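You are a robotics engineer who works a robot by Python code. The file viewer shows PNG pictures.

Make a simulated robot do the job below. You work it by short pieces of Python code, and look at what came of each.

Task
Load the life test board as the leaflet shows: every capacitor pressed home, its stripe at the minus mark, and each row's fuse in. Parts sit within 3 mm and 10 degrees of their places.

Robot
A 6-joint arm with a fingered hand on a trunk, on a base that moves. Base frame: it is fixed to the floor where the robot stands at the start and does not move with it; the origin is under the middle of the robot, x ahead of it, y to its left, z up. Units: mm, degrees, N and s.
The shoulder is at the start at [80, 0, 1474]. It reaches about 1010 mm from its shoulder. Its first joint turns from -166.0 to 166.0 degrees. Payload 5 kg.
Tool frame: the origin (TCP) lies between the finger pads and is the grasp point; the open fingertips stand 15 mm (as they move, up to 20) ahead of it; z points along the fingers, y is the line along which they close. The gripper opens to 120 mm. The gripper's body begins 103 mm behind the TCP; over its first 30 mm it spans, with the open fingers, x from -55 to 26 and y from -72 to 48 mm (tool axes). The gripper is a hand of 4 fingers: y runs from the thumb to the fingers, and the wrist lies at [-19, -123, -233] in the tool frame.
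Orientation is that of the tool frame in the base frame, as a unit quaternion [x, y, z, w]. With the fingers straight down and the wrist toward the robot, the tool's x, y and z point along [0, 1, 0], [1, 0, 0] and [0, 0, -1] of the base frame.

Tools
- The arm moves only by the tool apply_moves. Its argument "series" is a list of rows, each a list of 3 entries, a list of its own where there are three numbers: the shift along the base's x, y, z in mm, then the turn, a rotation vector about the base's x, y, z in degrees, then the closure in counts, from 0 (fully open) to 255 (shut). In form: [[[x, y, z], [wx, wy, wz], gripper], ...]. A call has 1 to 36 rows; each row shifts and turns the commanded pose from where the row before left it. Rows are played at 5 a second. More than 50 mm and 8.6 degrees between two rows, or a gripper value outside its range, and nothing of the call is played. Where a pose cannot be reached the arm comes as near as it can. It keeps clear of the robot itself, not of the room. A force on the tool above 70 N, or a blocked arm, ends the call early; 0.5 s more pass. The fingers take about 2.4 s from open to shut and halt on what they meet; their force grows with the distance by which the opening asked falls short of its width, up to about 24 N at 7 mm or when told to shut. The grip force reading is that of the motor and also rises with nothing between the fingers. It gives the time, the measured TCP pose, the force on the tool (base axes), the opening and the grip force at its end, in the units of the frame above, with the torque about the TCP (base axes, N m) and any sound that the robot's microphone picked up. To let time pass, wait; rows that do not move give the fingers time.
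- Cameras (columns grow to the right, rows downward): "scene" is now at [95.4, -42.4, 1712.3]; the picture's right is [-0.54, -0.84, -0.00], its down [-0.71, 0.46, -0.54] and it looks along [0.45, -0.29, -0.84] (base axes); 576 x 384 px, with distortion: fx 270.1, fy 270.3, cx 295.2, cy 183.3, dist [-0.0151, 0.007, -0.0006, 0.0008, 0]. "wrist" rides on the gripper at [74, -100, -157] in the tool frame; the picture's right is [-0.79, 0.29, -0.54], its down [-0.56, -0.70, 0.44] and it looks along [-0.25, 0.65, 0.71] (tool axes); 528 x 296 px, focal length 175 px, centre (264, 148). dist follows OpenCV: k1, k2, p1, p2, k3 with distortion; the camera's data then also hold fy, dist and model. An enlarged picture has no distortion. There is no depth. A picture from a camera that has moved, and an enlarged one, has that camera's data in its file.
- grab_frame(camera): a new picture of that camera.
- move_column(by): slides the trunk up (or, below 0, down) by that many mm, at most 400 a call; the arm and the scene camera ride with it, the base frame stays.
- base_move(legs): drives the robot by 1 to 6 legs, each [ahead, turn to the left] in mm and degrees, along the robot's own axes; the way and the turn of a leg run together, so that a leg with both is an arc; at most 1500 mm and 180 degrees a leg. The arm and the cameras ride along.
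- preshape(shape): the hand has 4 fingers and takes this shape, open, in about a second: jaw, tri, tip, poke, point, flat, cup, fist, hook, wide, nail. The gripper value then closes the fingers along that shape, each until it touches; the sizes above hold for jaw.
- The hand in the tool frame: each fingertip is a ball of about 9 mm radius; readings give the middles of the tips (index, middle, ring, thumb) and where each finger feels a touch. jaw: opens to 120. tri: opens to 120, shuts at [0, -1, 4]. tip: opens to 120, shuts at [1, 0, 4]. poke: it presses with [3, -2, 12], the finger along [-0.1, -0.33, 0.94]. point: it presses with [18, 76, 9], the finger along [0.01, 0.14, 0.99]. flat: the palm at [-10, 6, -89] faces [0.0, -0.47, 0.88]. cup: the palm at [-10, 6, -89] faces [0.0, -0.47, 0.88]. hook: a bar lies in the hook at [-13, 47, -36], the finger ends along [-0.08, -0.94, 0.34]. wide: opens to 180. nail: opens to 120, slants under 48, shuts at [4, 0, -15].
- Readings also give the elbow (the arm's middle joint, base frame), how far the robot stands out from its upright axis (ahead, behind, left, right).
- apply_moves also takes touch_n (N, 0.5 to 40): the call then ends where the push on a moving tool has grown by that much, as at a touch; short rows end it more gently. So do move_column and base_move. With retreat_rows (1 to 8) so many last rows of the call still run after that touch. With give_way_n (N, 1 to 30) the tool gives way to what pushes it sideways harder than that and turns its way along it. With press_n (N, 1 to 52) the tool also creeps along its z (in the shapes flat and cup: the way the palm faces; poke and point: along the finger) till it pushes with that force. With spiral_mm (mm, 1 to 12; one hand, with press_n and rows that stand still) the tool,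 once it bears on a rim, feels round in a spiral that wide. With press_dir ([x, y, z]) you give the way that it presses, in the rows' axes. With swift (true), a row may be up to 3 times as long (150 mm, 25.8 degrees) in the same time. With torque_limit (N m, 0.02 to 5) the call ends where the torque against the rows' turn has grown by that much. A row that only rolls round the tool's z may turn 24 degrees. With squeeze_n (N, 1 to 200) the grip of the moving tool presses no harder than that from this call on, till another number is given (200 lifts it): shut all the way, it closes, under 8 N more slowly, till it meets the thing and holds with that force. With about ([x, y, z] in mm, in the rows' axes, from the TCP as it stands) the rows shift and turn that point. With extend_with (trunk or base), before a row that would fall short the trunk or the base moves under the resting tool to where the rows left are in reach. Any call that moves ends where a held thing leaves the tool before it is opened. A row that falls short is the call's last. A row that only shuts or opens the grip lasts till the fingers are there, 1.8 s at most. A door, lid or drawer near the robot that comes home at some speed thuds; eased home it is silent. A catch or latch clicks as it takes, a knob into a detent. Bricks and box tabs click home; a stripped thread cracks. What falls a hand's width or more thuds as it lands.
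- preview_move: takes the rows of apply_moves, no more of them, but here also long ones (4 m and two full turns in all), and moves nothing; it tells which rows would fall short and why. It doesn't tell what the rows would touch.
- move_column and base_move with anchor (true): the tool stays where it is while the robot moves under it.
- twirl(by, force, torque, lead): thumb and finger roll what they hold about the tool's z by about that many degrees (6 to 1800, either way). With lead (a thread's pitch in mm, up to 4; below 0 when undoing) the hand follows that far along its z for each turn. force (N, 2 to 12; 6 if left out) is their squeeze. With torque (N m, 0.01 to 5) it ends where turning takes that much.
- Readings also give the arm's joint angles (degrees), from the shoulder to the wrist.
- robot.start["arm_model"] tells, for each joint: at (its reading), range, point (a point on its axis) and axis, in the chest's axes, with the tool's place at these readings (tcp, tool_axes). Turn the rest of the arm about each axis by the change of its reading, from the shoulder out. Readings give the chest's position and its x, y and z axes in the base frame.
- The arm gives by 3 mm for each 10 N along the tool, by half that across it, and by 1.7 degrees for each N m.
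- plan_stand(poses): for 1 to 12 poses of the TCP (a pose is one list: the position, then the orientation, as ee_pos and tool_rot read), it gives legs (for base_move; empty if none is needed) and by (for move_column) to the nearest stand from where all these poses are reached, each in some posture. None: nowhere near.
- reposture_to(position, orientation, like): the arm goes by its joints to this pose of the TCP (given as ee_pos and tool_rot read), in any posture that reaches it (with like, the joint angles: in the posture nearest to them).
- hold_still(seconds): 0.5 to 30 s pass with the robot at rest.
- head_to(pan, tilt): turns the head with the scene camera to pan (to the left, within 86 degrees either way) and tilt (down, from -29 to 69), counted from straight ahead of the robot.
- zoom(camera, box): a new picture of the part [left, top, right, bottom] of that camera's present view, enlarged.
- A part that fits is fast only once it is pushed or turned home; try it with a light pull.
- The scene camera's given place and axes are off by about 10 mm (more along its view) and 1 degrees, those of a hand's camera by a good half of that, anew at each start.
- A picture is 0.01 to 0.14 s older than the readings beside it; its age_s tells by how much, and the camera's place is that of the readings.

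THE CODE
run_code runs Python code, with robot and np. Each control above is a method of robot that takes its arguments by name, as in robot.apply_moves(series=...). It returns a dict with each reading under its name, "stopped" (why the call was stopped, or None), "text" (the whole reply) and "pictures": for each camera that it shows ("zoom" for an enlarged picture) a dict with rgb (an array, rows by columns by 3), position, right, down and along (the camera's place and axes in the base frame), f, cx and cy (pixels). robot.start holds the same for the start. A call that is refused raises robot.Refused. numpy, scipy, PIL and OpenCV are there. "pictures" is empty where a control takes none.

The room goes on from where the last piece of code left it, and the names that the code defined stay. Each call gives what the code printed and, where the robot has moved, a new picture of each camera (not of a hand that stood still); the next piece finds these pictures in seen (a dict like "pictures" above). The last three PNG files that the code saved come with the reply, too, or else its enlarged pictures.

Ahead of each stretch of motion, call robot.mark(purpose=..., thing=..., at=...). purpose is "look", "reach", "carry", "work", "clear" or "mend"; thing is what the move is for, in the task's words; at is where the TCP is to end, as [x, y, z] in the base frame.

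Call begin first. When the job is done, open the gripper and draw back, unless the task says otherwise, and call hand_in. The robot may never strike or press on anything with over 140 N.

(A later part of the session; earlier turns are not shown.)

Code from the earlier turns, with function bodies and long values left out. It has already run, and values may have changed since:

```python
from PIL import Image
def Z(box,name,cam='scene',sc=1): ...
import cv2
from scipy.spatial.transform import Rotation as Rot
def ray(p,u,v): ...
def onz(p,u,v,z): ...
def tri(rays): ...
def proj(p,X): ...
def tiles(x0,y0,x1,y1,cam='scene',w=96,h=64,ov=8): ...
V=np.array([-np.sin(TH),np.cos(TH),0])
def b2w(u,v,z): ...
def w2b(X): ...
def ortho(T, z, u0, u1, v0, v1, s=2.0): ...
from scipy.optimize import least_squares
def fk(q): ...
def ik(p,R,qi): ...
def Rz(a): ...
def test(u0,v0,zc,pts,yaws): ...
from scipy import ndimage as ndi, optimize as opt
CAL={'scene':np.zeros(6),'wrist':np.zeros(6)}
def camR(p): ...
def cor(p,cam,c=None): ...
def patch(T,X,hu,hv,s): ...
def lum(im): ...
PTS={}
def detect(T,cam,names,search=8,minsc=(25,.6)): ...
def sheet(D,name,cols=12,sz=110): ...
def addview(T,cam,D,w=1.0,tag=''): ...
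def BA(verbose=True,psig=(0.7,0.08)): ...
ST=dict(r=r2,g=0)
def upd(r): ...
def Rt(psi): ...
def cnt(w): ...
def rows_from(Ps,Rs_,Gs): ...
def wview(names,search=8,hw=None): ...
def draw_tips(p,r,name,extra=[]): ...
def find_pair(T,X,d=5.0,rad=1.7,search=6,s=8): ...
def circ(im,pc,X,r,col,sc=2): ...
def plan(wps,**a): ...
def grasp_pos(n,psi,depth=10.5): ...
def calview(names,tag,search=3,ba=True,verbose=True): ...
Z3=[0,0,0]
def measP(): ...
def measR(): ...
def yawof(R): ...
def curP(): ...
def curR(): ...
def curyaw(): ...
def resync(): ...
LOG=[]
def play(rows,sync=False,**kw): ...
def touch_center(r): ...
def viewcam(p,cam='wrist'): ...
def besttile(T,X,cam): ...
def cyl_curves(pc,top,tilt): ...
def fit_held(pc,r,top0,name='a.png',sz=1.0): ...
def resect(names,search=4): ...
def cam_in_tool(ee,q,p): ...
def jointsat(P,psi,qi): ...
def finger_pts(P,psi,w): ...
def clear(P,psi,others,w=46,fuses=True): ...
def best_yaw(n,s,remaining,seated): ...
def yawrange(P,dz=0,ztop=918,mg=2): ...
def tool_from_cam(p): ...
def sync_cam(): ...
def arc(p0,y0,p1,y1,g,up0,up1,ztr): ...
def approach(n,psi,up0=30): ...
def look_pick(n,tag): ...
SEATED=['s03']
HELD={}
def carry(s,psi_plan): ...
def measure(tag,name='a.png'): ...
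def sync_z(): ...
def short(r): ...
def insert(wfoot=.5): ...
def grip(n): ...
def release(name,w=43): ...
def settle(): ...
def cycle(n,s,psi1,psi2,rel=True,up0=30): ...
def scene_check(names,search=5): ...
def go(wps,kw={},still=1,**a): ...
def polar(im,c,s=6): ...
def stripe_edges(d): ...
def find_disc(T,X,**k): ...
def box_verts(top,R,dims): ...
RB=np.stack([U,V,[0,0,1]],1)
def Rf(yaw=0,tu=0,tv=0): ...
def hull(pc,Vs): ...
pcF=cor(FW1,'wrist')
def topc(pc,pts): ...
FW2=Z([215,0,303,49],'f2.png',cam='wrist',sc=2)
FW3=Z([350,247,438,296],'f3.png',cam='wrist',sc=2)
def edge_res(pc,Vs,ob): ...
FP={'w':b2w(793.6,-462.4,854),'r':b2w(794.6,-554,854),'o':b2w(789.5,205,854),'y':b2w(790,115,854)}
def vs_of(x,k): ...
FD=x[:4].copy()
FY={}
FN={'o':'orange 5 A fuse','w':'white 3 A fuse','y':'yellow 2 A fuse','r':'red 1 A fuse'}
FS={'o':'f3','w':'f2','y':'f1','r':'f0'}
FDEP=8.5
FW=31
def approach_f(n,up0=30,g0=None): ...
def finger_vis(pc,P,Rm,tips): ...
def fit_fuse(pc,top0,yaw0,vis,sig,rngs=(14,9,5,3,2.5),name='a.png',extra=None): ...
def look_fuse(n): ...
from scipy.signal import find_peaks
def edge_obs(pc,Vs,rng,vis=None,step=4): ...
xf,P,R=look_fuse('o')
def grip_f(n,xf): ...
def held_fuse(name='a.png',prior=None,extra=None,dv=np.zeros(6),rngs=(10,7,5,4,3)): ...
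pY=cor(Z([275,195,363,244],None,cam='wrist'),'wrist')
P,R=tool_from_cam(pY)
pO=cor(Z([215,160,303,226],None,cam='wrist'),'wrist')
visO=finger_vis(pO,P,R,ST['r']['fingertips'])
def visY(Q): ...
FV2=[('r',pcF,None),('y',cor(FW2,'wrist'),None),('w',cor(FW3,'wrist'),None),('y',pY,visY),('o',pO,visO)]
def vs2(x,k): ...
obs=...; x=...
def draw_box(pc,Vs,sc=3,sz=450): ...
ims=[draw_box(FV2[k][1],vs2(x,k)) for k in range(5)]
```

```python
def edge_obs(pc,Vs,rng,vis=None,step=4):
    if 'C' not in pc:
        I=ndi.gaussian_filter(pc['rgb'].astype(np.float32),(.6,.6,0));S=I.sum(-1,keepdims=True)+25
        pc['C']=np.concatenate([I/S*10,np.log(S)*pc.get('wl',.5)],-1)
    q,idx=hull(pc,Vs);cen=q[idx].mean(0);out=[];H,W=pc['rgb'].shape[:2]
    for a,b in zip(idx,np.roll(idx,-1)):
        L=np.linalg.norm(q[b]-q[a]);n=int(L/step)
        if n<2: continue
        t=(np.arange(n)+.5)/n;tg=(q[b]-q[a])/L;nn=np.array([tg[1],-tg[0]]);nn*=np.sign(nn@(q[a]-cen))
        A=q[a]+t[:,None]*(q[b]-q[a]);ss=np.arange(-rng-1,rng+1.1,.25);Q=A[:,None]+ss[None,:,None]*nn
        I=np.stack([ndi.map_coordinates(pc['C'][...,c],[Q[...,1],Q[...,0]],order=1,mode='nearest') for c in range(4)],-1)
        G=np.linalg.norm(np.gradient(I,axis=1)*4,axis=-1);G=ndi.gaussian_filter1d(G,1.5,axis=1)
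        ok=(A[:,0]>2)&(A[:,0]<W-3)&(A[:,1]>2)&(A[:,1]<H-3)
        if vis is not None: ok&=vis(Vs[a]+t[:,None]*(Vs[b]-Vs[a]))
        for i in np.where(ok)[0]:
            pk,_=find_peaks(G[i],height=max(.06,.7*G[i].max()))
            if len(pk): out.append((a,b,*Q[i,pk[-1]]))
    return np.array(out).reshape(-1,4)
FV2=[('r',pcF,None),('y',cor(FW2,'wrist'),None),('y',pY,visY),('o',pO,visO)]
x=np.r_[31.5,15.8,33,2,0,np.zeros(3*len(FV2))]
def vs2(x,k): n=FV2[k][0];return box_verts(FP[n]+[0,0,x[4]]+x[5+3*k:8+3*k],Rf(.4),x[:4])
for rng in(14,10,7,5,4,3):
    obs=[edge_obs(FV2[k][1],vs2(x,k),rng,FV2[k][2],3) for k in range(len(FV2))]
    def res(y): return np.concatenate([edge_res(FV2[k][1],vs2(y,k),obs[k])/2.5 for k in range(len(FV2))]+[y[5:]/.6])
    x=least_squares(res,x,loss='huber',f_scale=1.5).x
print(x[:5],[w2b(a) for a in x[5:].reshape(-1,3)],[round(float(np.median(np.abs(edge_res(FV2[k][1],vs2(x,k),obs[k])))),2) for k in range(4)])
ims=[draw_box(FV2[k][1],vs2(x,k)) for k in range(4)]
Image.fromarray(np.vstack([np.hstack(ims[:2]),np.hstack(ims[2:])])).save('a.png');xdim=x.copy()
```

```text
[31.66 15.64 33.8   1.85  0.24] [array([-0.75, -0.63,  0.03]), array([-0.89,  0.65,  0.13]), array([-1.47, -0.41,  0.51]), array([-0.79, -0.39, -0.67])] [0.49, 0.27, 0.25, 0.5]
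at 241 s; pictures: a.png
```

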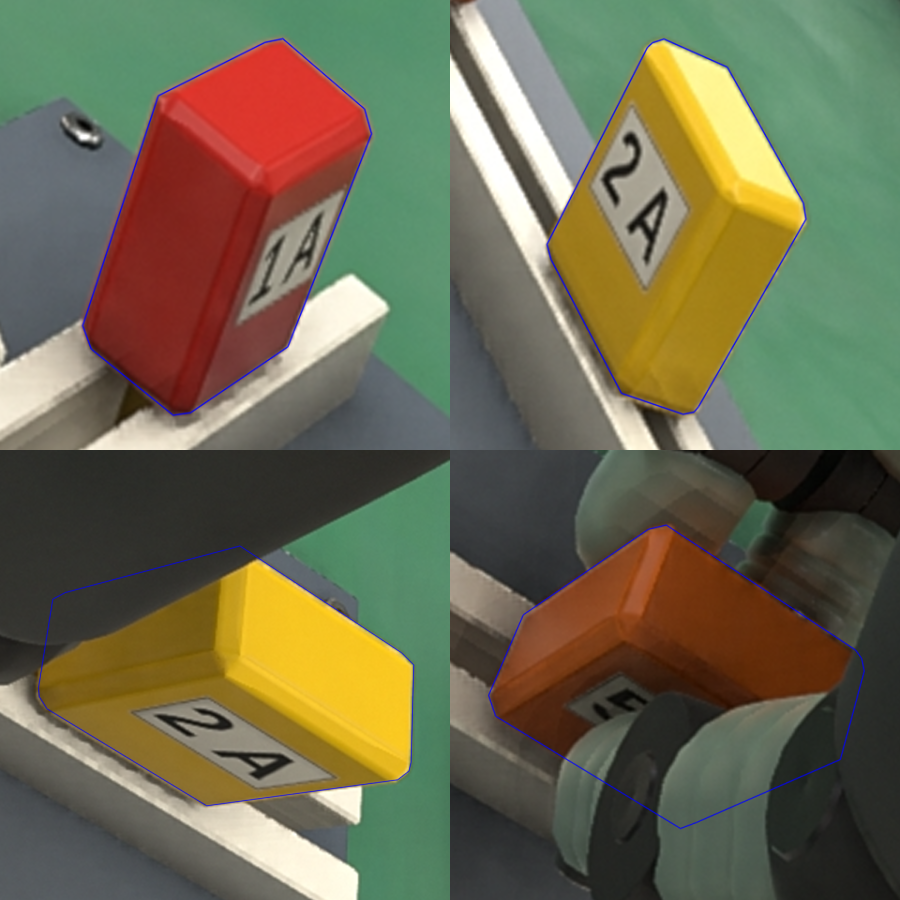

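```python
FD=xdim[:4].copy()
for n in FP: FP[n]=FP[n]+b2w(-.9,-.2,.2);FY[n]=.4
HELD['top']=9.4
x,HELD['pose'],pc=held_fuse('b.png')
def carry_f(ztr=893):
    n=HELD['n'];s=FS[n];t,Rh=HELD['pose']
    foot=t-Rh[:,2]*FD[2]
    seat=PTS[s]-Rt(.4)@foot
    robot.mark(purpose='carry',thing=FN[n],at=seat.tolist())
    return go(arc(curP(),curyaw(),seat+[0,0,21],.4,255,22,8,ztr),vmax=42,wmax=8,still=2)
def measure_f():
    n=HELD['n'];s=FS[n]
    names=[a for a in PTS if a[0]=='f' and a not in SEATED and a!=s]
    dv,D,T=resect(names,search=3)
    def ex(im,x):
        pc=cor(pf0,'wrist',CAL['wrist']+dv)
        for k in(-1,1): circ(im,pc,PTS[s]+V*9.5*k,3.2,(0,255,0))
    pf0=Z([215,160,303,226],None,cam='wrist')
    x,pose,pc=held_fuse('a.png',prior=HELD['pose'],extra=ex,dv=dv,rngs=(6,5,4,3))
    Rx=Rf(*x[3:]);pin=x[:3]-Rx[:,2]*(FD[2]+6)
    print('resect',list(D),dv,'pins-holes',w2b(pin-PTS[s]),'top-holes',w2b(x[:3]-PTS[s]))
    HELD.update(x=x,pc=pc);return x
r=carry_f();x=measure_f()
```

```text
top in tool [ 0.6  -0.41 -9.38] foot in tool [ 0.12 -0.16 24.41] yaw,tilts [-1.46 -0.9  -0.23] 75 0.92 ym 0.3
t 244.4 uvz [603.99 -66.6  867.  ] yaw 0.8 err [ 0.68 -0.87 -2.56] F [ 0.95 -0.06 -0.8 ] w 12.4 gf 24.0 stop  {} tch [1, 1, 0, 1]
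top in tool [ 0.67  3.72 -9.45] foot in tool [ 0.43  1.57 24.28] yaw,tilts [-1.51 -0.47  3.85] 79 0.82 ym 0.8
resect ['f0'] [ 0.07 -0.84 -0.14  0.05  0.01 -0.  ] pins-holes [ 0.72 -0.33 14.07] top-holes [ 3.39 -0.04 53.77]
at 244 s; pictures: scene, wrist, b.png, a.png
```

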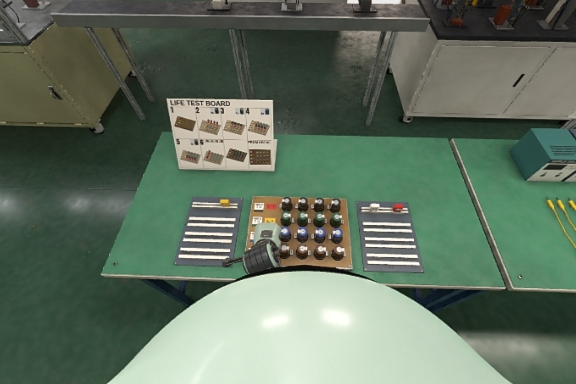

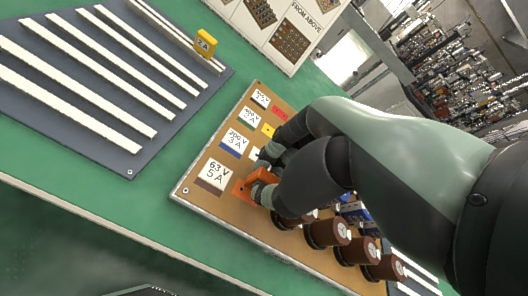

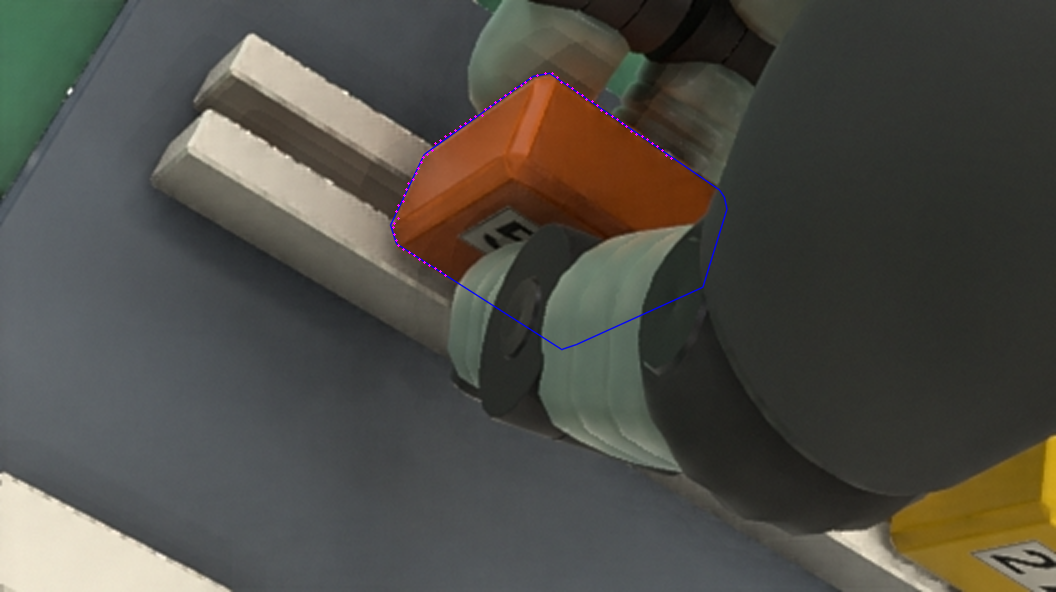

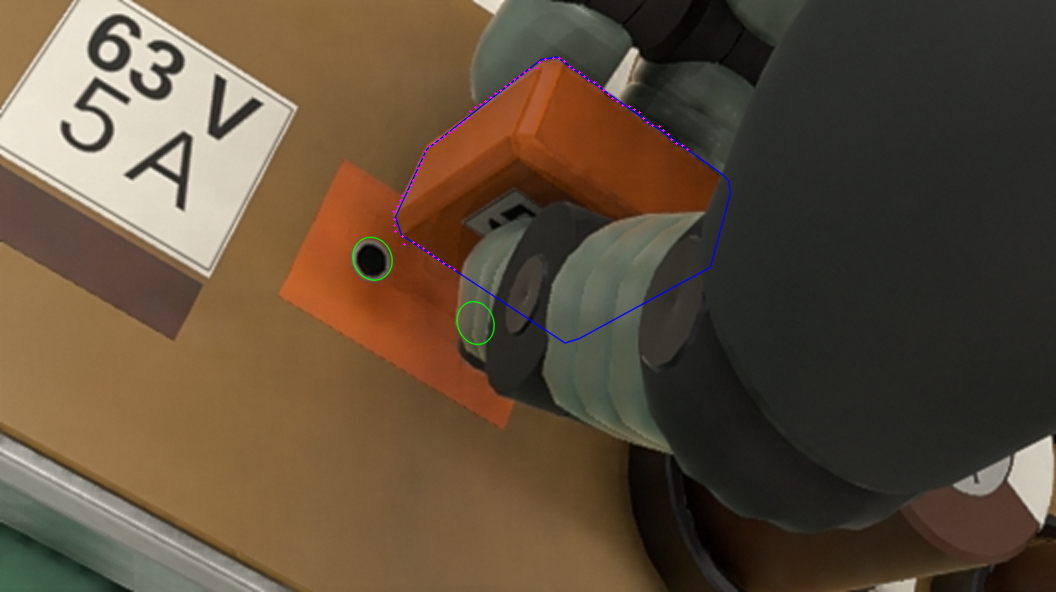

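```python
print(ST['r']['fingertips'],ST['r']['touch'])
t=np.array(ST['r']['fingertips']);f=(t[0]+t[1])/2;print(np.degrees(np.arctan2(f[2]-t[3,2],f[1]-t[3,1])),np.degrees(np.arctan2(t[0,1]-t[1,1],t[0,0]-t[1,0])))
def wire(pc,x,name,sc=3):
    im=cv2.resize(pc['rgb'],None,fx=sc,fy=sc,interpolation=cv2.INTER_CUBIC)
    Vs=box_verts(x[:3],Rf(*x[3:]),FD);q=(proj(pc,Vs)+.5)*sc-.5
    # outlines of top, left end and front face
    Rx=Rf(*x[3:]);L=(Vs-x[:3])@Rx
    for m in(np.abs(L[:,2])<1e-6,np.abs(L[:,1]-FD[0]/2)<1e-6,np.abs(L[:,0]+FD[1]/2)<1e-6):
        h=cv2.convexHull(q[m].astype(np.float32));cv2.polylines(im,[np.round(h*8).astype(np.int32)],True,(0,0,255),1,cv2.LINE_AA,3)
    Image.fromarray(im[50:700,400:1250]).save(name)
wire(HELD['pc'],x,'a.png')
```

```text
[[11.4, 16.0, 4.4], [-11.3, 15.0, 4.3], [-33.0, -5.3, -77.8], [-0.1, -14.0, 2.6]] [[10.8, 9.0, 4.4], [-10.7, 9.2, 4.2], None, [0.2, -7.0, 3.1]]
3.3949235421182777 2.522412283439467
at 244 s; pictures: a.png
```

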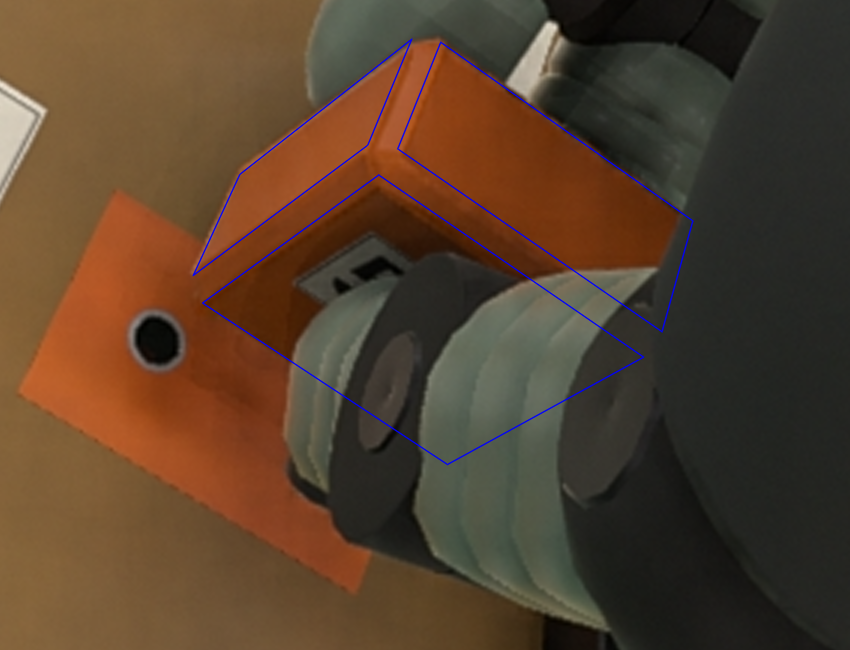

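```python
def align_delta(x,hfoot=None):
    """shift and turn of the tool that stands the held fuse upright over its holes"""
    s=FS[HELD['n']];Rx=Rf(*x[3:]);dR=Rf(.45)@Rx.T
    P,R,p=sync_cam();foot=x[:3]-Rx[:,2]*FD[2]
    newfoot=P+dR@(foot-P);d=PTS[s]-newfoot;h=-d[2];d[2]=0
    return d,np.degrees(Rot.from_matrix(dR).as_rotvec()),h
xx=x.copy();xx[3]=-1.6;xx[5]=3.7
d,w,h=align_delta(xx);print(w2b(d),w2b(w),h)
r=play([[(d/2+[0,0,-2]).tolist(),(w/2).tolist(),255]]*2+[[Z3,Z3,255]]*2)
P,R=tool_from_cam(HELD['pc']) if False else (None,None)
HELD['pose']=(np.array([.6,3.5,-9.45]),HELD['pose'][1])
def fit_fuse(pc,top0,yaw0,vis,sig,rngs=(14,9,5,3,2.5),name='a.png',extra=None,tilt0=(0,0)):
    x=np.r_[top0,yaw0,tilt0];x0=x.copy()
    vs=lambda y:box_verts(y[:3],Rf(*y[3:]),FD)
    for rng in rngs:
        ob=edge_obs(pc,vs(x),rng,vis,step=3)
        f=lambda y:np.r_[edge_res(pc,vs(y),ob)/1.5,(y-x0)/sig]
        x=least_squares(f,x,loss='cauchy',f_scale=.7).x
    q,idx=hull(pc,vs(x));im=cv2.resize(pc['rgb'],None,fx=2,fy=2,interpolation=cv2.INTER_CUBIC)
    cv2.polylines(im,[np.round(((q[idx]+.5)*2-.5)*8).astype(np.int32)],True,(0,0,255),1,cv2.LINE_AA,3)
    for a in ob[:,2:]: cv2.circle(im,tuple(int(v) for v in (a+.5)*2),1,(255,0,255),-1)
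    if extra: extra(im,x)
    if name: Image.fromarray(im).save(name)
    e=edge_res(pc,vs(x),ob)
    return x,len(ob),float(np.mean(np.abs(e)<1))
x=measure_f();print(ST['r']['fingertips'])
```

```text
[-2.75 -0.    0.  ] [ 0.49 -3.7   2.05] 20.20297575202585
t 245.3 uvz [603.97 -66.51 867.  ] yaw 0.8 err [ 3.4  -0.77  1.44] F [-0.24  0.14 -0.7 ] w 12.4 gf 24.3 stop  {} tch [1, 1, 0, 1]
top in tool [ 0.63  3.58 -9.48] foot in tool [ 0.43  1.62 24.26] yaw,tilts [-1.61 -0.42  3.54] 79 0.81 ym 0.8
resect ['f0'] [ 0.09 -0.78 -0.13  0.04  0.01 -0.  ] pins-holes [ 0.8  -0.25 14.16] top-holes [ 3.25  0.   53.88]
[[11.4, 16.0, 4.4], [-11.3, 15.0, 4.3], [-33.0, -5.3, -77.8], [-0.1, -14.0, 2.6]]
at 245 s; pictures: scene, wrist, a.png
```

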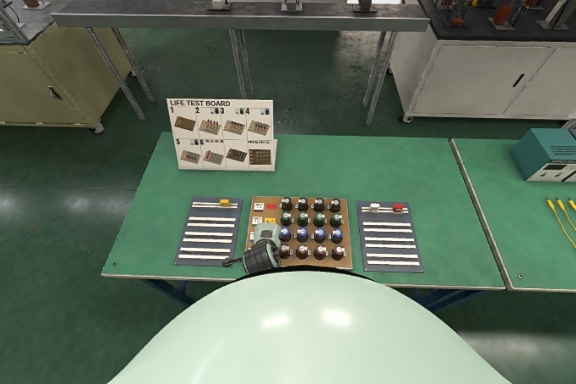

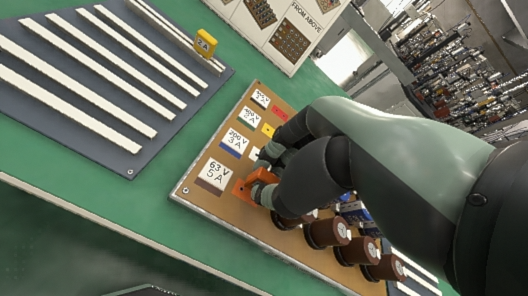

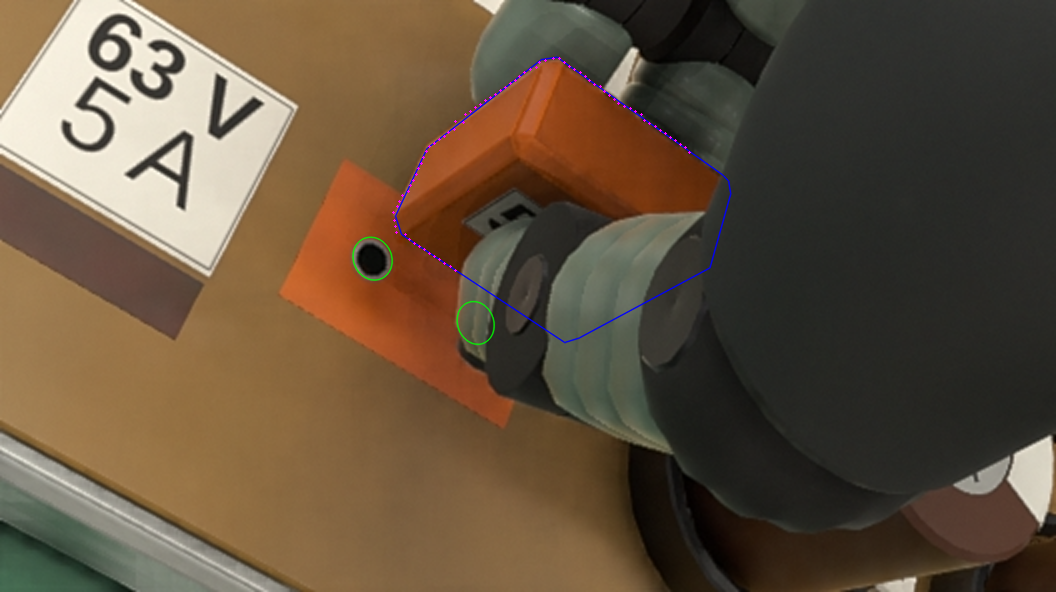

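```python
print(r['text'])
print(robot.preview_move(series=[[Z3,Z3,255]])['text'])
print(robot.preview_move(series=[[[0,0,-15],Z3,255]])['text'])
print(LOG[-2][4],LOG[-1][4])
```

```text
time: 245.3
ee_pos: [567.7, -216.6, 867.0]
tool_rot: [0.787, 0.617, -0.001, -0.001]
ft_force: [-0.2, 0.2, -0.7]
mean force: [0.16, -0.1, -0.53]
wrist_torque: [0.0, -0.02, -0.01]
gripper_width: 12.4
grasp_force: 24.3
shape: tri
fingertips: [[11.4, 16.0, 4.4], [-11.3, 15.0, 4.3], [-33.0, -5.3, -77.8], [-0.1, -14.0, 2.6]]
touch: [[11.6, 9.2, 3.7], [-10.9, 8.9, 3.8], -, [0.6, -7.3, 2.7]]
joint angles: [-19.7, -16.1, 0.0, 109.0, -14.5, -58.9, 24.6]
elbow: [107.6, -246.5, 1123.9]
joints allow a turn about the tool's z of: [90.0, 0.0]
trunk travel left (down, up): [-804.0, 36.0]
robot x, y, heading: [103.6, -219.9, -12.7]
stands out: [517.0, 296.0, 338.0, 338.0]
chest position: [102.6, -220.3, 1525.8]
chest axes: [[0.9757, -0.2191, -0.0001], [0.2191, 0.9757, 0.0], [0.0001, 0.0, 1.0]]
head pan, tilt: [0.0, 55.0]
every row is in reach
fingertips at the last pose, as now bent (base frame): [[586.0, -209.0, 863.0], [580.0, -230.0, 863.0], [555.0, -247.0, 945.0], [554.0, -212.0, 864.0]]
every row is in reach
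fingertips at the last pose, as now bent (base frame): [[586.0, -209.0, 848.0], [580.0, -230.0, 848.0], [555.0, -247.0, 930.0], [554.0, -212.0, 849.0]]
[-19.7, -16.1, 0.0, 109.0, -14.5, -58.8, 24.6] [-19.7, -16.1, 0.0, 109.0, -14.5, -58.9, 24.6]
at 245 s; pictures: scene, wrist
```

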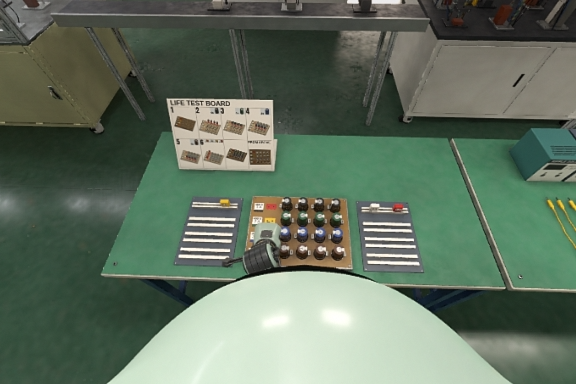

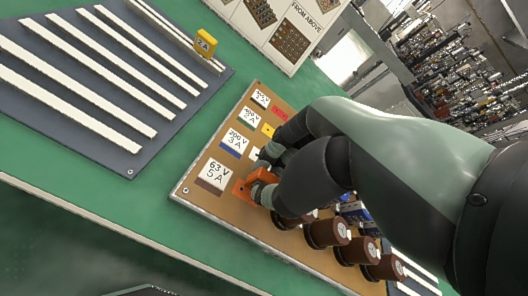

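```python
rows=[[(d/2+[0,0,-2]).tolist(),(w/2).tolist(),255]]*2
print(rows)
for rr in(rows,[[(d+[0,0,-4]).tolist(),Z3,255]],[[Z3,w.tolist(),255]],[[Z3,[0,0,2],255]],[[(d+[0,0,-20]).tolist(),w.tolist(),255]]):
    print(robot.preview_move(series=rr)['text']);print()
```

```text
[[[-1.3309516319409909, 0.3444085162332726, -2.0], [-0.23015771296887386, -1.8508449808668503, 1.0249205216043284], 255], [[-1.3309516319409909, 0.3444085162332726, -2.0], [-0.23015771296887386, -1.8508449808668503, 1.0249205216043284], 255]]
every row is in reach
fingertips at the last pose, as now bent (base frame): [[583.0, -208.0, 861.0], [578.0, -229.0, 860.0], [549.0, -246.0, 941.0], [552.0, -212.0, 860.0]]

would fall short: row 1 (row 1: the arm would meet the robot's body; short by 5.0 mm and 0.0 degrees; the last pose is in reach with the trunk moved by -100.0 mm; with extend_with the robot looks for a place from which the rows are in reach)
fingertips at the last pose, as now bent (base frame): [[583.0, -208.0, 859.0], [577.0, -229.0, 859.0], [553.0, -246.0, 941.0], [552.0, -212.0, 860.0]]

would fall short: row 1 (row 1: the arm would meet the robot's body; short by 0.0 mm and 4.0 degrees; the last pose is in reach with the trunk moved by -150.0 mm; with extend_with the robot looks for a place from which the rows are in reach)
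fingertips at the last pose, as now bent (base frame): [[586.0, -208.0, 865.0], [581.0, -229.0, 864.0], [551.0, -247.0, 945.0], [554.0, -213.0, 864.0]]

every row is in reach
fingertips at the last pose, as now bent (base frame): [[586.0, -208.0, 863.0], [580.0, -229.0, 863.0], [556.0, -247.0, 945.0], [554.0, -213.0, 864.0]]

would fall short: row 1 (row 1: the arm would meet the robot's body; short by 20.0 mm and 4.0 degrees; the last pose is in reach with the trunk moved by -200.0 mm; with extend_with the robot looks for a place from which the rows are in reach)
fingertips at the last pose, as now bent (base frame): [[583.0, -207.0, 845.0], [578.0, -229.0, 844.0], [549.0, -246.0, 925.0], [552.0, -212.0, 844.0]]
at 245 s; pictures: scene, wrist
```

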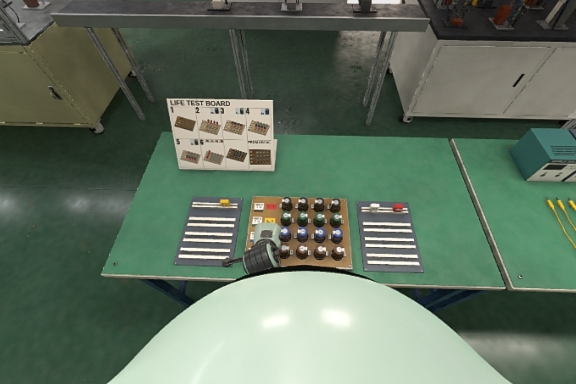

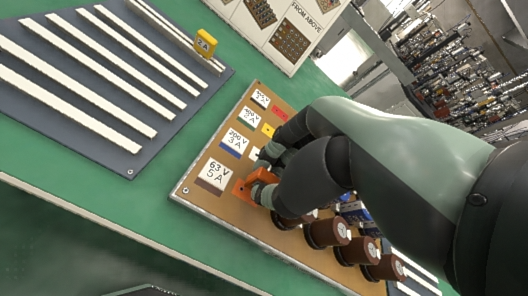

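```python
P,R,p=sync_cam();ST['cmd']=((P+measP())/2,R)
robot.mark(purpose='mend',thing='orange 5 A fuse',at=(curP()+[0,0,10]).tolist())
r=play([[b2w(2,0,5).tolist(),Z3,255]]*2)
r=upd(robot.move_column(by=-210,anchor=True));short(r);print(r['text'])
```

```text
t 246.0 uvz [608.33 -66.2  878.9 ] yaw 0.7 err [0.94 0.2  1.12] F [ 0.17 -0.27 -0.1 ] w 12.4 gf 24.3 stop  {} tch [1, 1, 0, 1]
t 249.7 uvz [608.67 -66.31 879.5 ] yaw 0.7 err [1.29 0.08 1.72] F [ 0.27 -0.24  0.3 ] w 12.3 gf 24.8 stop  {} tch [1, 1, 0, 1]
time: 249.7
ee_pos: [572.3, -217.6, 879.5]
tool_rot: [0.787, 0.616, -0.001, -0.001]
ft_force: [0.2, -0.3, 0.3]
wrist_torque: [-0.01, -0.02, 0.0]
gripper_width: 12.3
grasp_force: 24.8
shape: tri
fingertips: [[10.9, 14.5, 4.1], [-11.3, 15.0, 4.3], [-33.0, -5.3, -77.8], [-0.1, -14.0, 2.6]]
touch: [[12.4, 8.7, 3.8], [-11.5, 9.1, 3.8], -, [0.0, -6.8, 3.1]]
joint angles: [-19.4, -5.9, 0.0, 139.4, -12.3, -98.2, 15.0]
elbow: [179.0, -236.8, 906.1]
trunk travel left (down, up): [-594.0, 246.0]
robot x, y, heading: [103.6, -219.9, -12.7]
stands out: [521.0, 296.0, 338.0, 338.0]
chest position: [103.0, -220.9, 1315.9]
chest axes: [[0.9757, -0.2191, -0.0001], [0.2191, 0.9757, 0.0], [0.0001, 0.0, 1.0]]
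head pan, tilt: [0.0, 55.0]
at 250 s; pictures: scene, wrist
```

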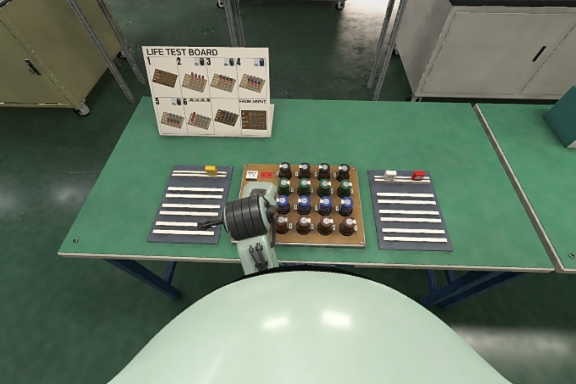

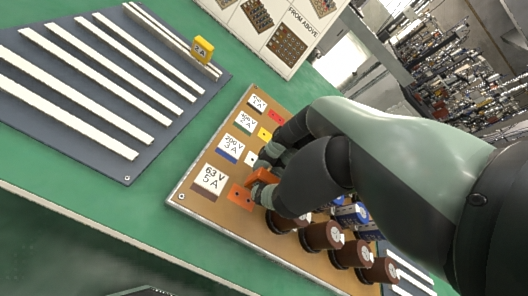

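```python
P,R,p=sync_cam();ST['cmd']=((P+measP())/2,R)
def held_fuse(name='a.png',prior=None,extra=None,dv=np.zeros(6),rngs=(10,7,5,4,3),wl=.5):
    pf=Z([215,160,303,226],None,cam='wrist');pc=cor(pf,'wrist',CAL['wrist']+dv);pc['wl']=wl;P,R=tool_from_cam(pf)
    P=P+camR(pf)@dv[:3]
    tips=np.array(ST['r']['fingertips']);ym=((tips[0,1]+tips[1,1])/2+tips[3,1])/2
    t0=np.array([0,ym,-HELD['top']]) if prior is None else prior[0]
    R0=Rf(yawof(R)) if prior is None else R@prior[1]
    a0=np.degrees(Rot.from_matrix(RB.T@R0).as_rotvec())
    x,no,inl=fit_fuse(pc,P+R@t0,a0[2],finger_vis(pc,P,R,tips),np.array([2,2,.3,1.5,1.2,3]),rngs=rngs,name=name,extra=extra,tilt0=a0[:2])
    Rx=Rf(*x[3:]);foot=x[:3]-Rx[:,2]*FD[2]
    print('top in tool',R.T@(x[:3]-P),'foot in tool',R.T@(foot-P),'yaw,tilts',x[3:],no,round(inl,2),'ym %.1f'%ym)
    return x,(R.T@(x[:3]-P),R.T@Rx),pc
def measure_f(rngs=(6,5,4,3),wl=.5):
    n=HELD['n'];s=FS[n]
    names=[a for a in PTS if a[0]=='f' and a not in SEATED]
    dv,D,T=resect(names,search=3)
    def ex(im,x):
        pc=cor(pf0,'wrist',CAL['wrist']+dv)
        for k in(-1,1): circ(im,pc,PTS[s]+V*9.5*k,3.2,(0,255,0))
    pf0=Z([215,160,303,226],None,cam='wrist')
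    x,pose,pc=held_fuse('a.png',prior=HELD['pose'],extra=ex,dv=dv,rngs=rngs,wl=wl)
    Rx=Rf(*x[3:]);pin=x[:3]-Rx[:,2]*(FD[2]+6)
    print('resect',list(D),dv,'pins-holes',w2b(pin-PTS[s]),'top-holes',w2b(x[:3]-PTS[s]))
    HELD.update(x=x,pc=pc,pose2=pose);return x
HELD['pose']=(np.array([.6,3.5,-9.45]),R.T@Rf(-1.3,-.4,3.6))
x=measure_f()
d,w,h=align_delta(x);print(w2b(d),w2b(w),h)
robot.mark(purpose='carry',thing='orange 5 A fuse',at=(curP()+d-[0,0,h]).tolist())
rows=[[(d*f-[0,0,(h-17)*f]).tolist(),(w*f).tolist(),255] for f in(.35,.4,.25)]+[[Z3,Z3,255]]*2
t=robot.preview_move(series=rows+[[[0,0,-8],Z3,255]]*4)['text'];print(t)
if t.startswith('every'):
    HELD['pose']=HELD['pose2'];r=play(rows);x=measure_f()
```

```text
top in tool [ 0.34  2.02 -9.43] foot in tool [ 0.    0.36 24.33] yaw,tilts [-1.42 -0.67  2.91] 75 0.88 ym 0.4
resect ['f0', 'f3'] [-0.34  0.37 -0.02 -0.03 -0.    0.02] pins-holes [ 4.96 -0.29 24.75] top-holes [ 6.98  0.15 64.5 ]
[-6.51 -0.09  0.  ] [ 0.69 -2.9   1.87] 30.77718124596754
every row is in reach
fingertips at the last pose, as now bent (base frame): [[583.0, -207.0, 829.0], [579.0, -229.0, 829.0], [550.0, -246.0, 910.0], [552.0, -212.0, 829.0]]
t 250.7 uvz [602.55 -65.84 864.7 ] yaw 2.7 err [ 0.49  0.35 -1.05] F [ 1.14 -0.01  0.2 ] w 12.3 gf 24.1 stop  {} tch [1, 1, 0, 1]
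top in tool [ 0.34  2.15 -9.42] foot in tool [ 0.05  0.45 24.33] yaw,tilts [-0.17  0.37 -0.2 ] 73 0.82 ym 0.4
resect ['f0'] [ 0.11 -0.09 -0.03  0.01  0.01  0.  ] pins-holes [-0.16  0.27 11.47] top-holes [-0.3   0.02 51.26]
at 251 s; pictures: scene, wrist, a.png
```

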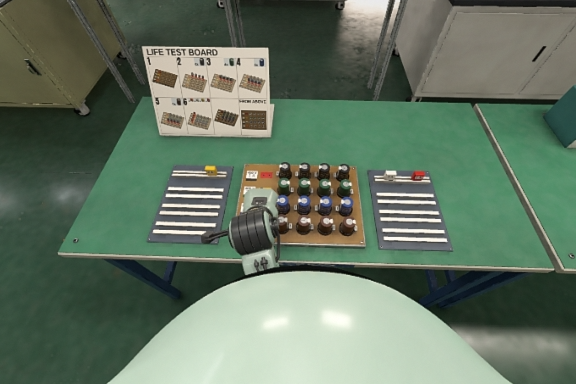

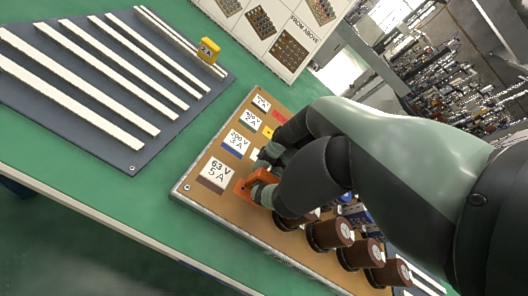

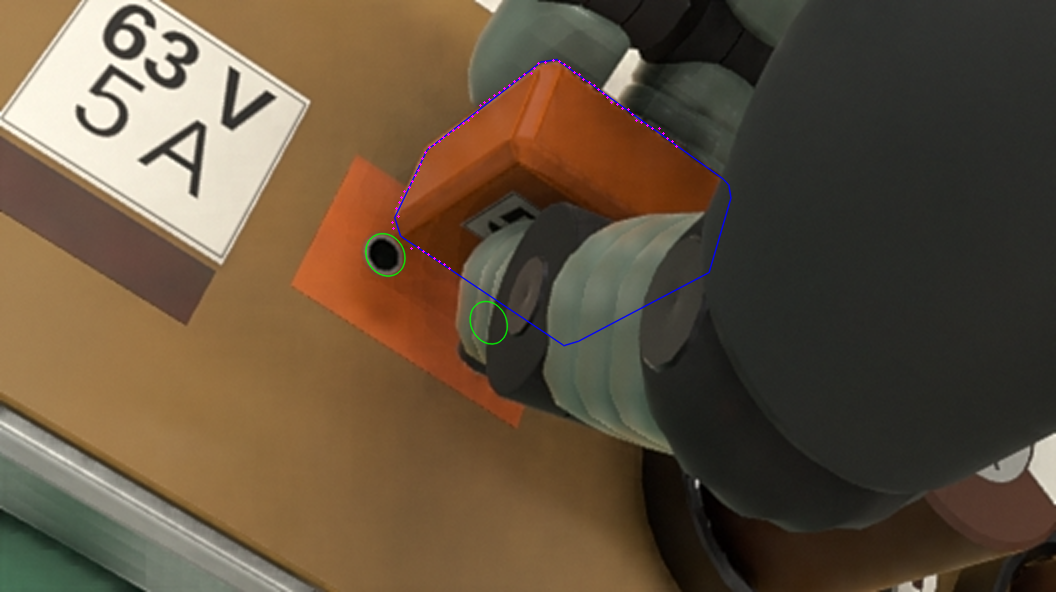

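```python
def foot_h():
    P,R,p=sync_cam();t,Rh=HELD['pose'];return (.7*P+.3*measP()+R@(t-Rh[:,2]*FD[2]))[2]-PTS[FS[HELD['n']]][2]
robot.mark(purpose='work',thing='orange 5 A fuse',at=(curP()-[0,0,17.5]).tolist())
rows=[[(b2w(.15,-.2,-3.5)).tolist(),[0,0,.4],255]]+[[[0,0,-3.5],Z3,255]]*7
r=play(rows,touch_n=8)
if r['stopped']: sync_z()
print('foot above board',foot_h(),r.get('heard'),r['wrist_torque'])
pf=Z([215,160,303,226],'wr.png',cam='wrist',sc=2)
```

```text
t 252.5 uvz [602.11 -65.34 851.4 ] yaw 3.0 err [-0.1   1.05 13.65] F [ 0.5  -1.11 -0.6 ] w 12.2 gf 24.5 stop stopped in row 7: the force on the tool changed by {} tch [1, 1, 0, 1]
foot above board 2.847969236966833 None [-0.02, 0.01, -0.06]
at 253 s; pictures: scene, wrist, wr.png
```

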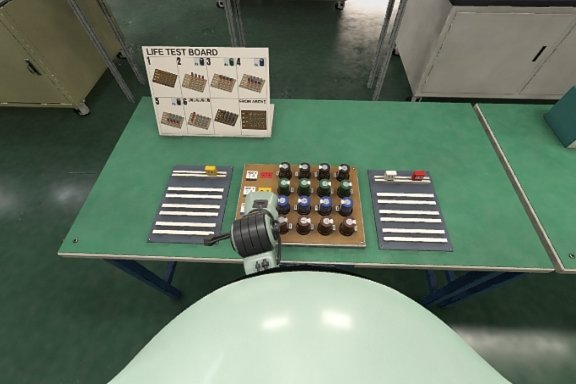

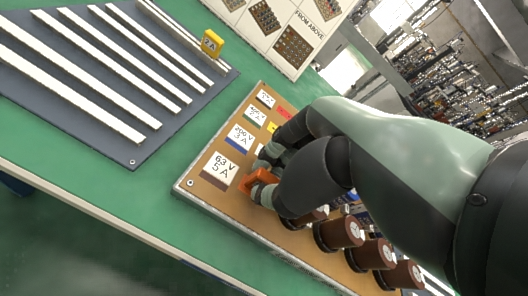

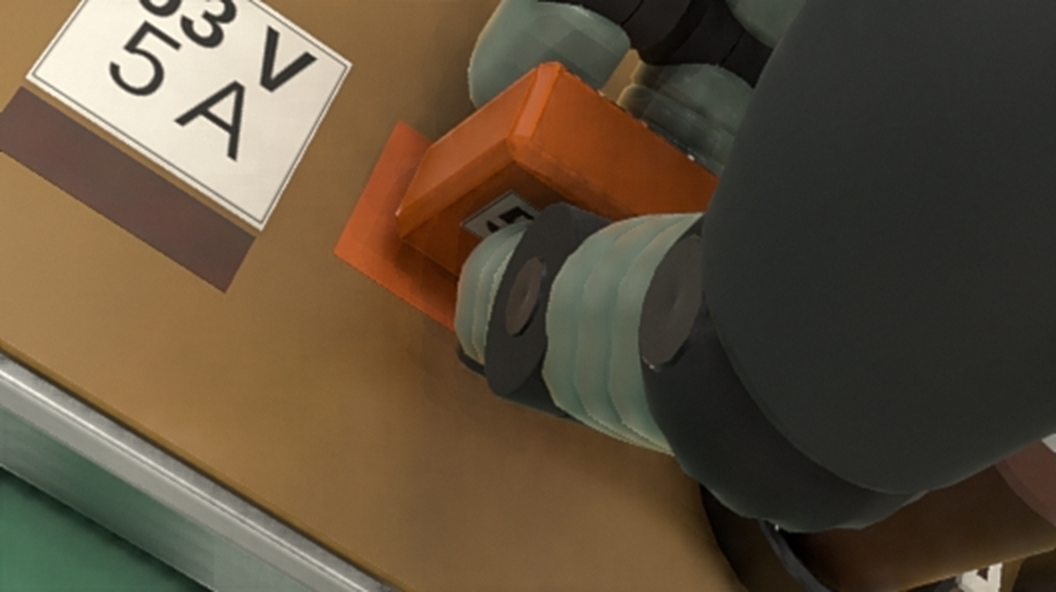

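```python
rows=[[[0,0,-3.5],Z3,255]]*5
r=play(rows,touch_n=16)
if r['stopped']: sync_z()
print('foot above board',foot_h(),r.get('heard'),r['wrist_torque'])
pf=Z([215,160,303,226],'wr.png',cam='wrist',sc=2)
```

```text
t 254.2 uvz [602.3  -67.25 845.5 ] yaw 3.1 err [ 0.08 -0.86 11.6 ] F [ 0.27 -0.24  2.1 ] w 12.4 gf 23.7 stop stopped in row 5: the force on the tool changed by {'heard': 'snap'} tch [1, 1, 0, 1]
foot above board -2.0671252119929022 snap [-0.05, 0.0, -0.05]
at 254 s; pictures: scene, wrist, wr.png
```

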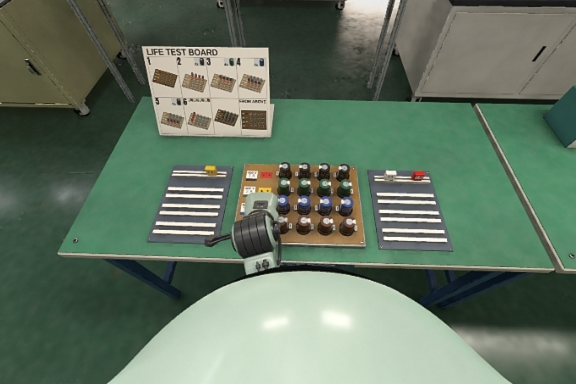

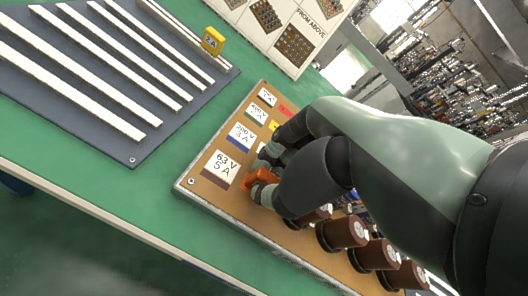

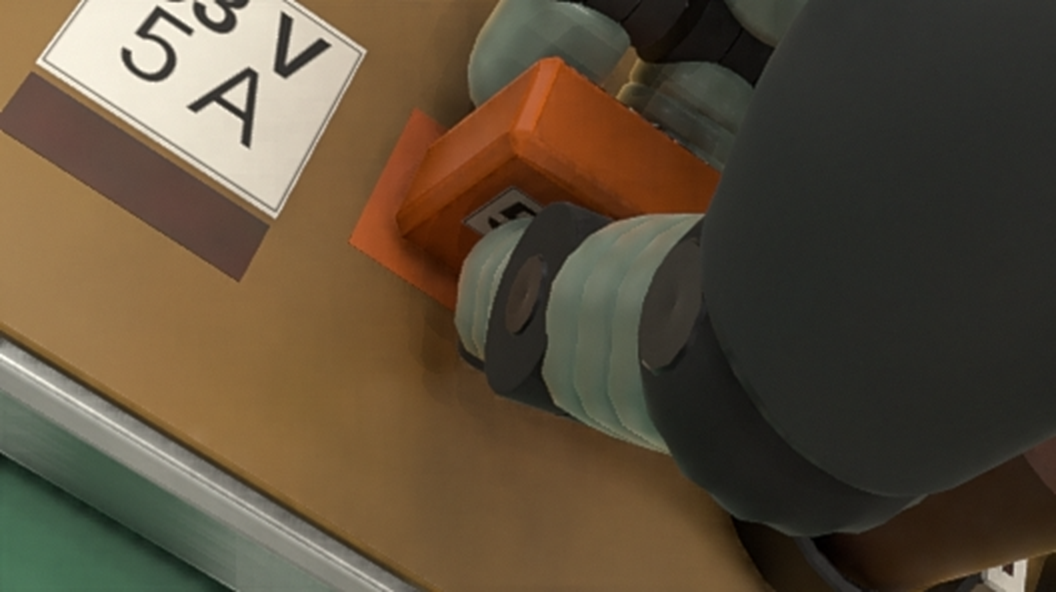

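```python
SEATED.append('f3')
def look_fuse(n,wl=.5):
    pf=Z([210,160,298,226],None,cam='wrist');pc=cor(pf,'wrist');pc['wl']=wl;P,R=tool_from_cam(pf)
    x,no,inl=fit_fuse(pc,FP[n],FY[n],finger_vis(pc,P,R,ST['r']['fingertips']),np.array([3,3,.3,.7,.1,.1]),name='c.png')
    print('fuse-map',w2b(x[:3]-FP[n]),x[3:],no,inl,'in tool',R.T@(x[:3]-P))
    if np.linalg.norm(x[:3]-FP[n])>3.5: x[:3]=FP[n];print('map used')
    return x
def grip_f(n,xf):
    P,R,p=sync_cam();X=.5*xf[:3]+.5*FP[n];X[2]=FP[n][2]
    Pe=.5*P+.2*measP()+.3*curP()
    d=X-R@np.array([0,-.3,0])-[0,0,FDEP]-Pe;print('descent',w2b(d));assert np.linalg.norm(d[:2])<5
    lat=np.r_[d[:2],0];g=cnt(FW);dy=float(np.clip(.4-yawof(R),-2,2))
    rows=[[(lat+[0,0,d[2]*.18]).tolist(),[0,0,dy],g]]+[[[0,0,d[2]*f],Z3,g] for f in(.3,.28,.17,.07)]+[[Z3,Z3,g],[Z3,Z3,255]]
    r=play(rows)
    P,R,p=sync_cam();HELD.clear();HELD.update(n=n,top=X[2]-(.7*P[2]+.3*measP()[2]))
    print('fuse was at',R.T@(X-P),r['fingertips'])
    assert sum(t is not None for t in r.get('touch',[]))==3 and 8<r['gripper_width']<18
    return r
release('orange 5 A fuse',w=FW)
r=approach_f('w',up0=45)
xf=look_fuse('w',wl=2)
r=grip_f('w',xf)
x,HELD['pose'],pc=held_fuse('b.png',wl=2)
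```

```text
t 255.8 uvz [602.18 -65.21 844.9 ] yaw 3.1 err [-0.03  1.17 -0.6 ] F [-0.34 -0.29  0.  ] w 33.2 gf 0.1 stop  {} tch []
t 259.1 uvz [ 791.88 -464.18  879.6 ] yaw 0.6 err [-1.44  0.31  0.35] F [0.02 0.32 0.7 ] w 33.2 gf 0.0 stop  {} tch []
fuse-map [-2.85  3.04  5.58] [ 0.14 -0.02  0.01] 89 0.8876404494382022 in tool [ 2.16 -2.12 20.54]
map used
descent [  0.98  -0.49 -34.38]
t 261.9 uvz [ 795.48 -465.31  842.7 ] yaw 0.6 err [ 1.17 -0.32 -2.17] F [ 1.22 -0.72  0.3 ] w 13.9 gf 24.1 stop  {} tch [1, 1, 0, 1]
fuse was at [ 1.04 -0.42 -9.35] [[10.9, 13.4, 3.4], [-11.2, 11.1, 3.5], [-32.8, -7.1, -68.8], [-0.5, -15.9, 3.4]]
top in tool [ 1.59 -2.32 -9.88] foot in tool [ 1.94 -4.4  23.85] yaw,tilts [-1.07  0.54  3.32] 71 0.56 ym -1.8
at 262 s; pictures: scene, wrist, c.png, b.png
```

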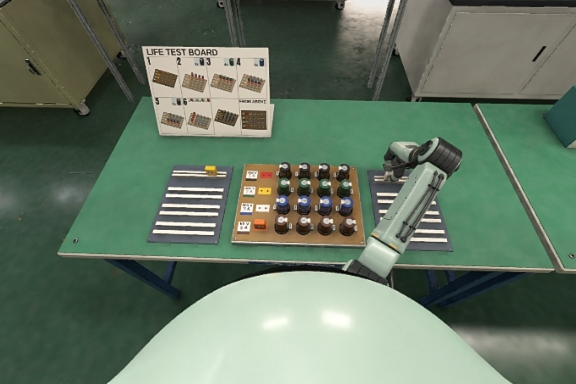

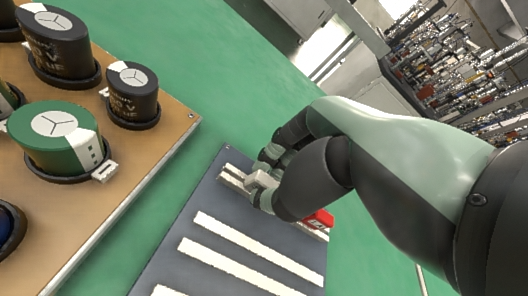

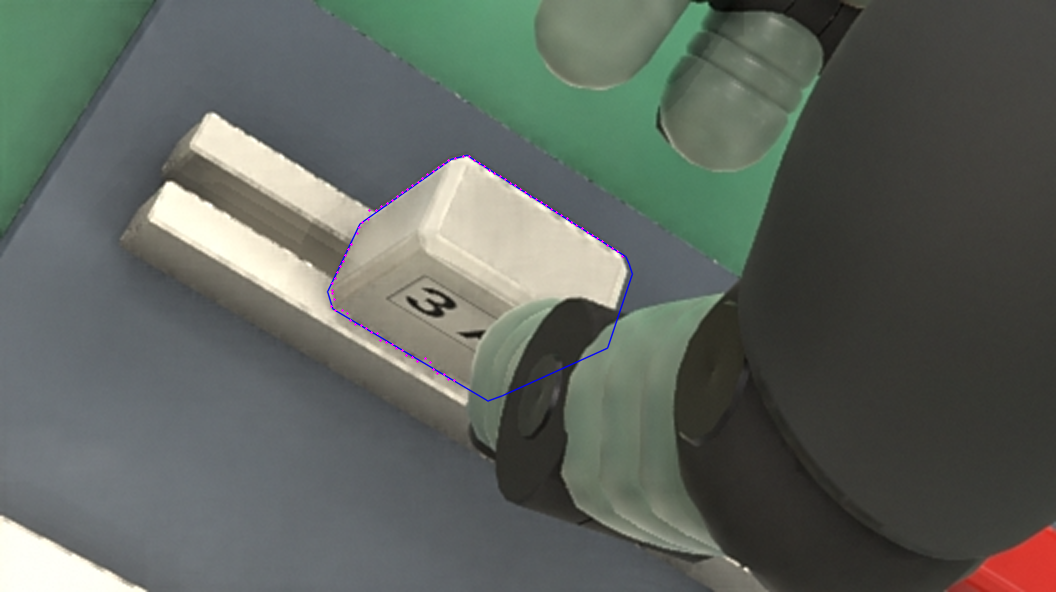

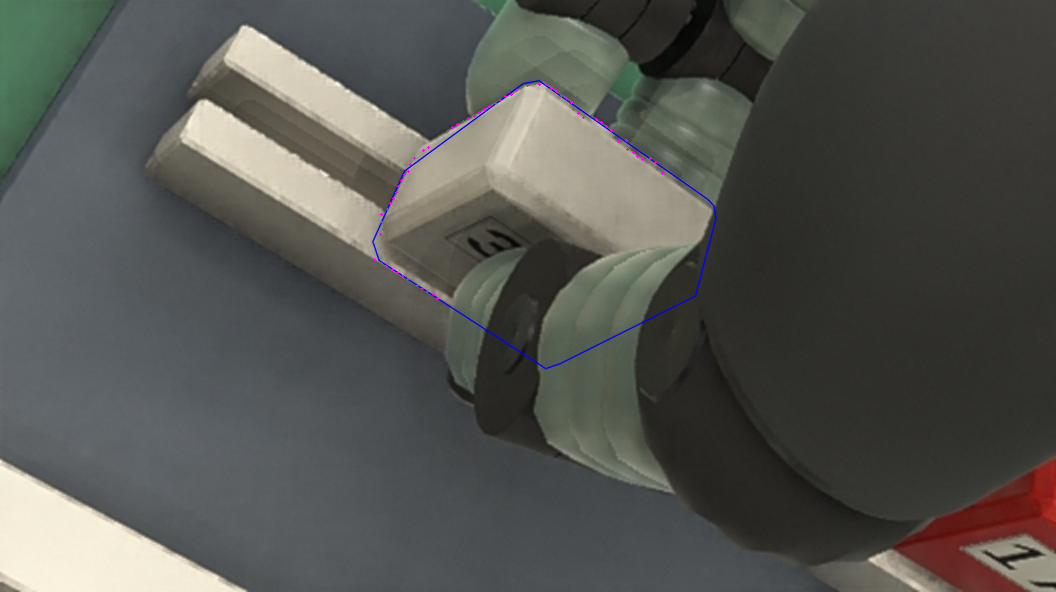

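```python
P,R,p=sync_cam()
HELD['pose']=(np.array([1.2,-1.5,-HELD['top']]),R.T@Rf(-3.5,0,2))
def carry_f(ztr=893,up0=22,up1=8,hh=21):
    n=HELD['n'];s=FS[n];t,Rh=HELD['pose']
    psi=.45-np.degrees(Rot.from_matrix(RB.T@Rt(0)@Rh).as_rotvec()[2])
    foot=t-Rh[:,2]*FD[2]
    seat=PTS[s]-Rt(psi)@foot
    robot.mark(purpose='carry',thing=FN[n],at=seat.tolist())
    return go(arc(curP(),curyaw(),seat+[0,0,hh],psi,255,up0,up1,ztr),vmax=42,wmax=8,still=2)
r=carry_f(925,40,28,hh=26);print(r['fingertips'],r['joint angles'])
x=measure_f(rngs=(9,7,5,4,3),wl=2)
wire(HELD['pc'],x,'b.png')
```

```text
t 265.6 uvz [668.99 -65.79 874.2 ] yaw 4.6 err [0.92 0.34 0.08] F [ 0.8  -0.31  0.  ] w 11.2 gf 24.0 stop  {} tch [1, 1, 0, 1]
[[11.5, 12.9, 5.1], [-10.9, 12.1, 4.7], [-33.0, -4.7, -77.6], [-0.2, -15.9, 2.5]] [-14.0, 0.8, 0.0, 130.8, -6.7, -94.9, 8.6]
top in tool [ 1.94 -1.56 -9.86] foot in tool [ 2.06 -1.01 23.93] yaw,tilts [ 2.89  0.39 -1.18] 80 0.93 ym -1.7
resect [] [0. 0. 0. 0. 0. 0.] pins-holes [ 1.73  1.55 20.85] top-holes [ 0.92  1.26 60.64]
at 266 s; pictures: scene, wrist, a.png, b.png
```

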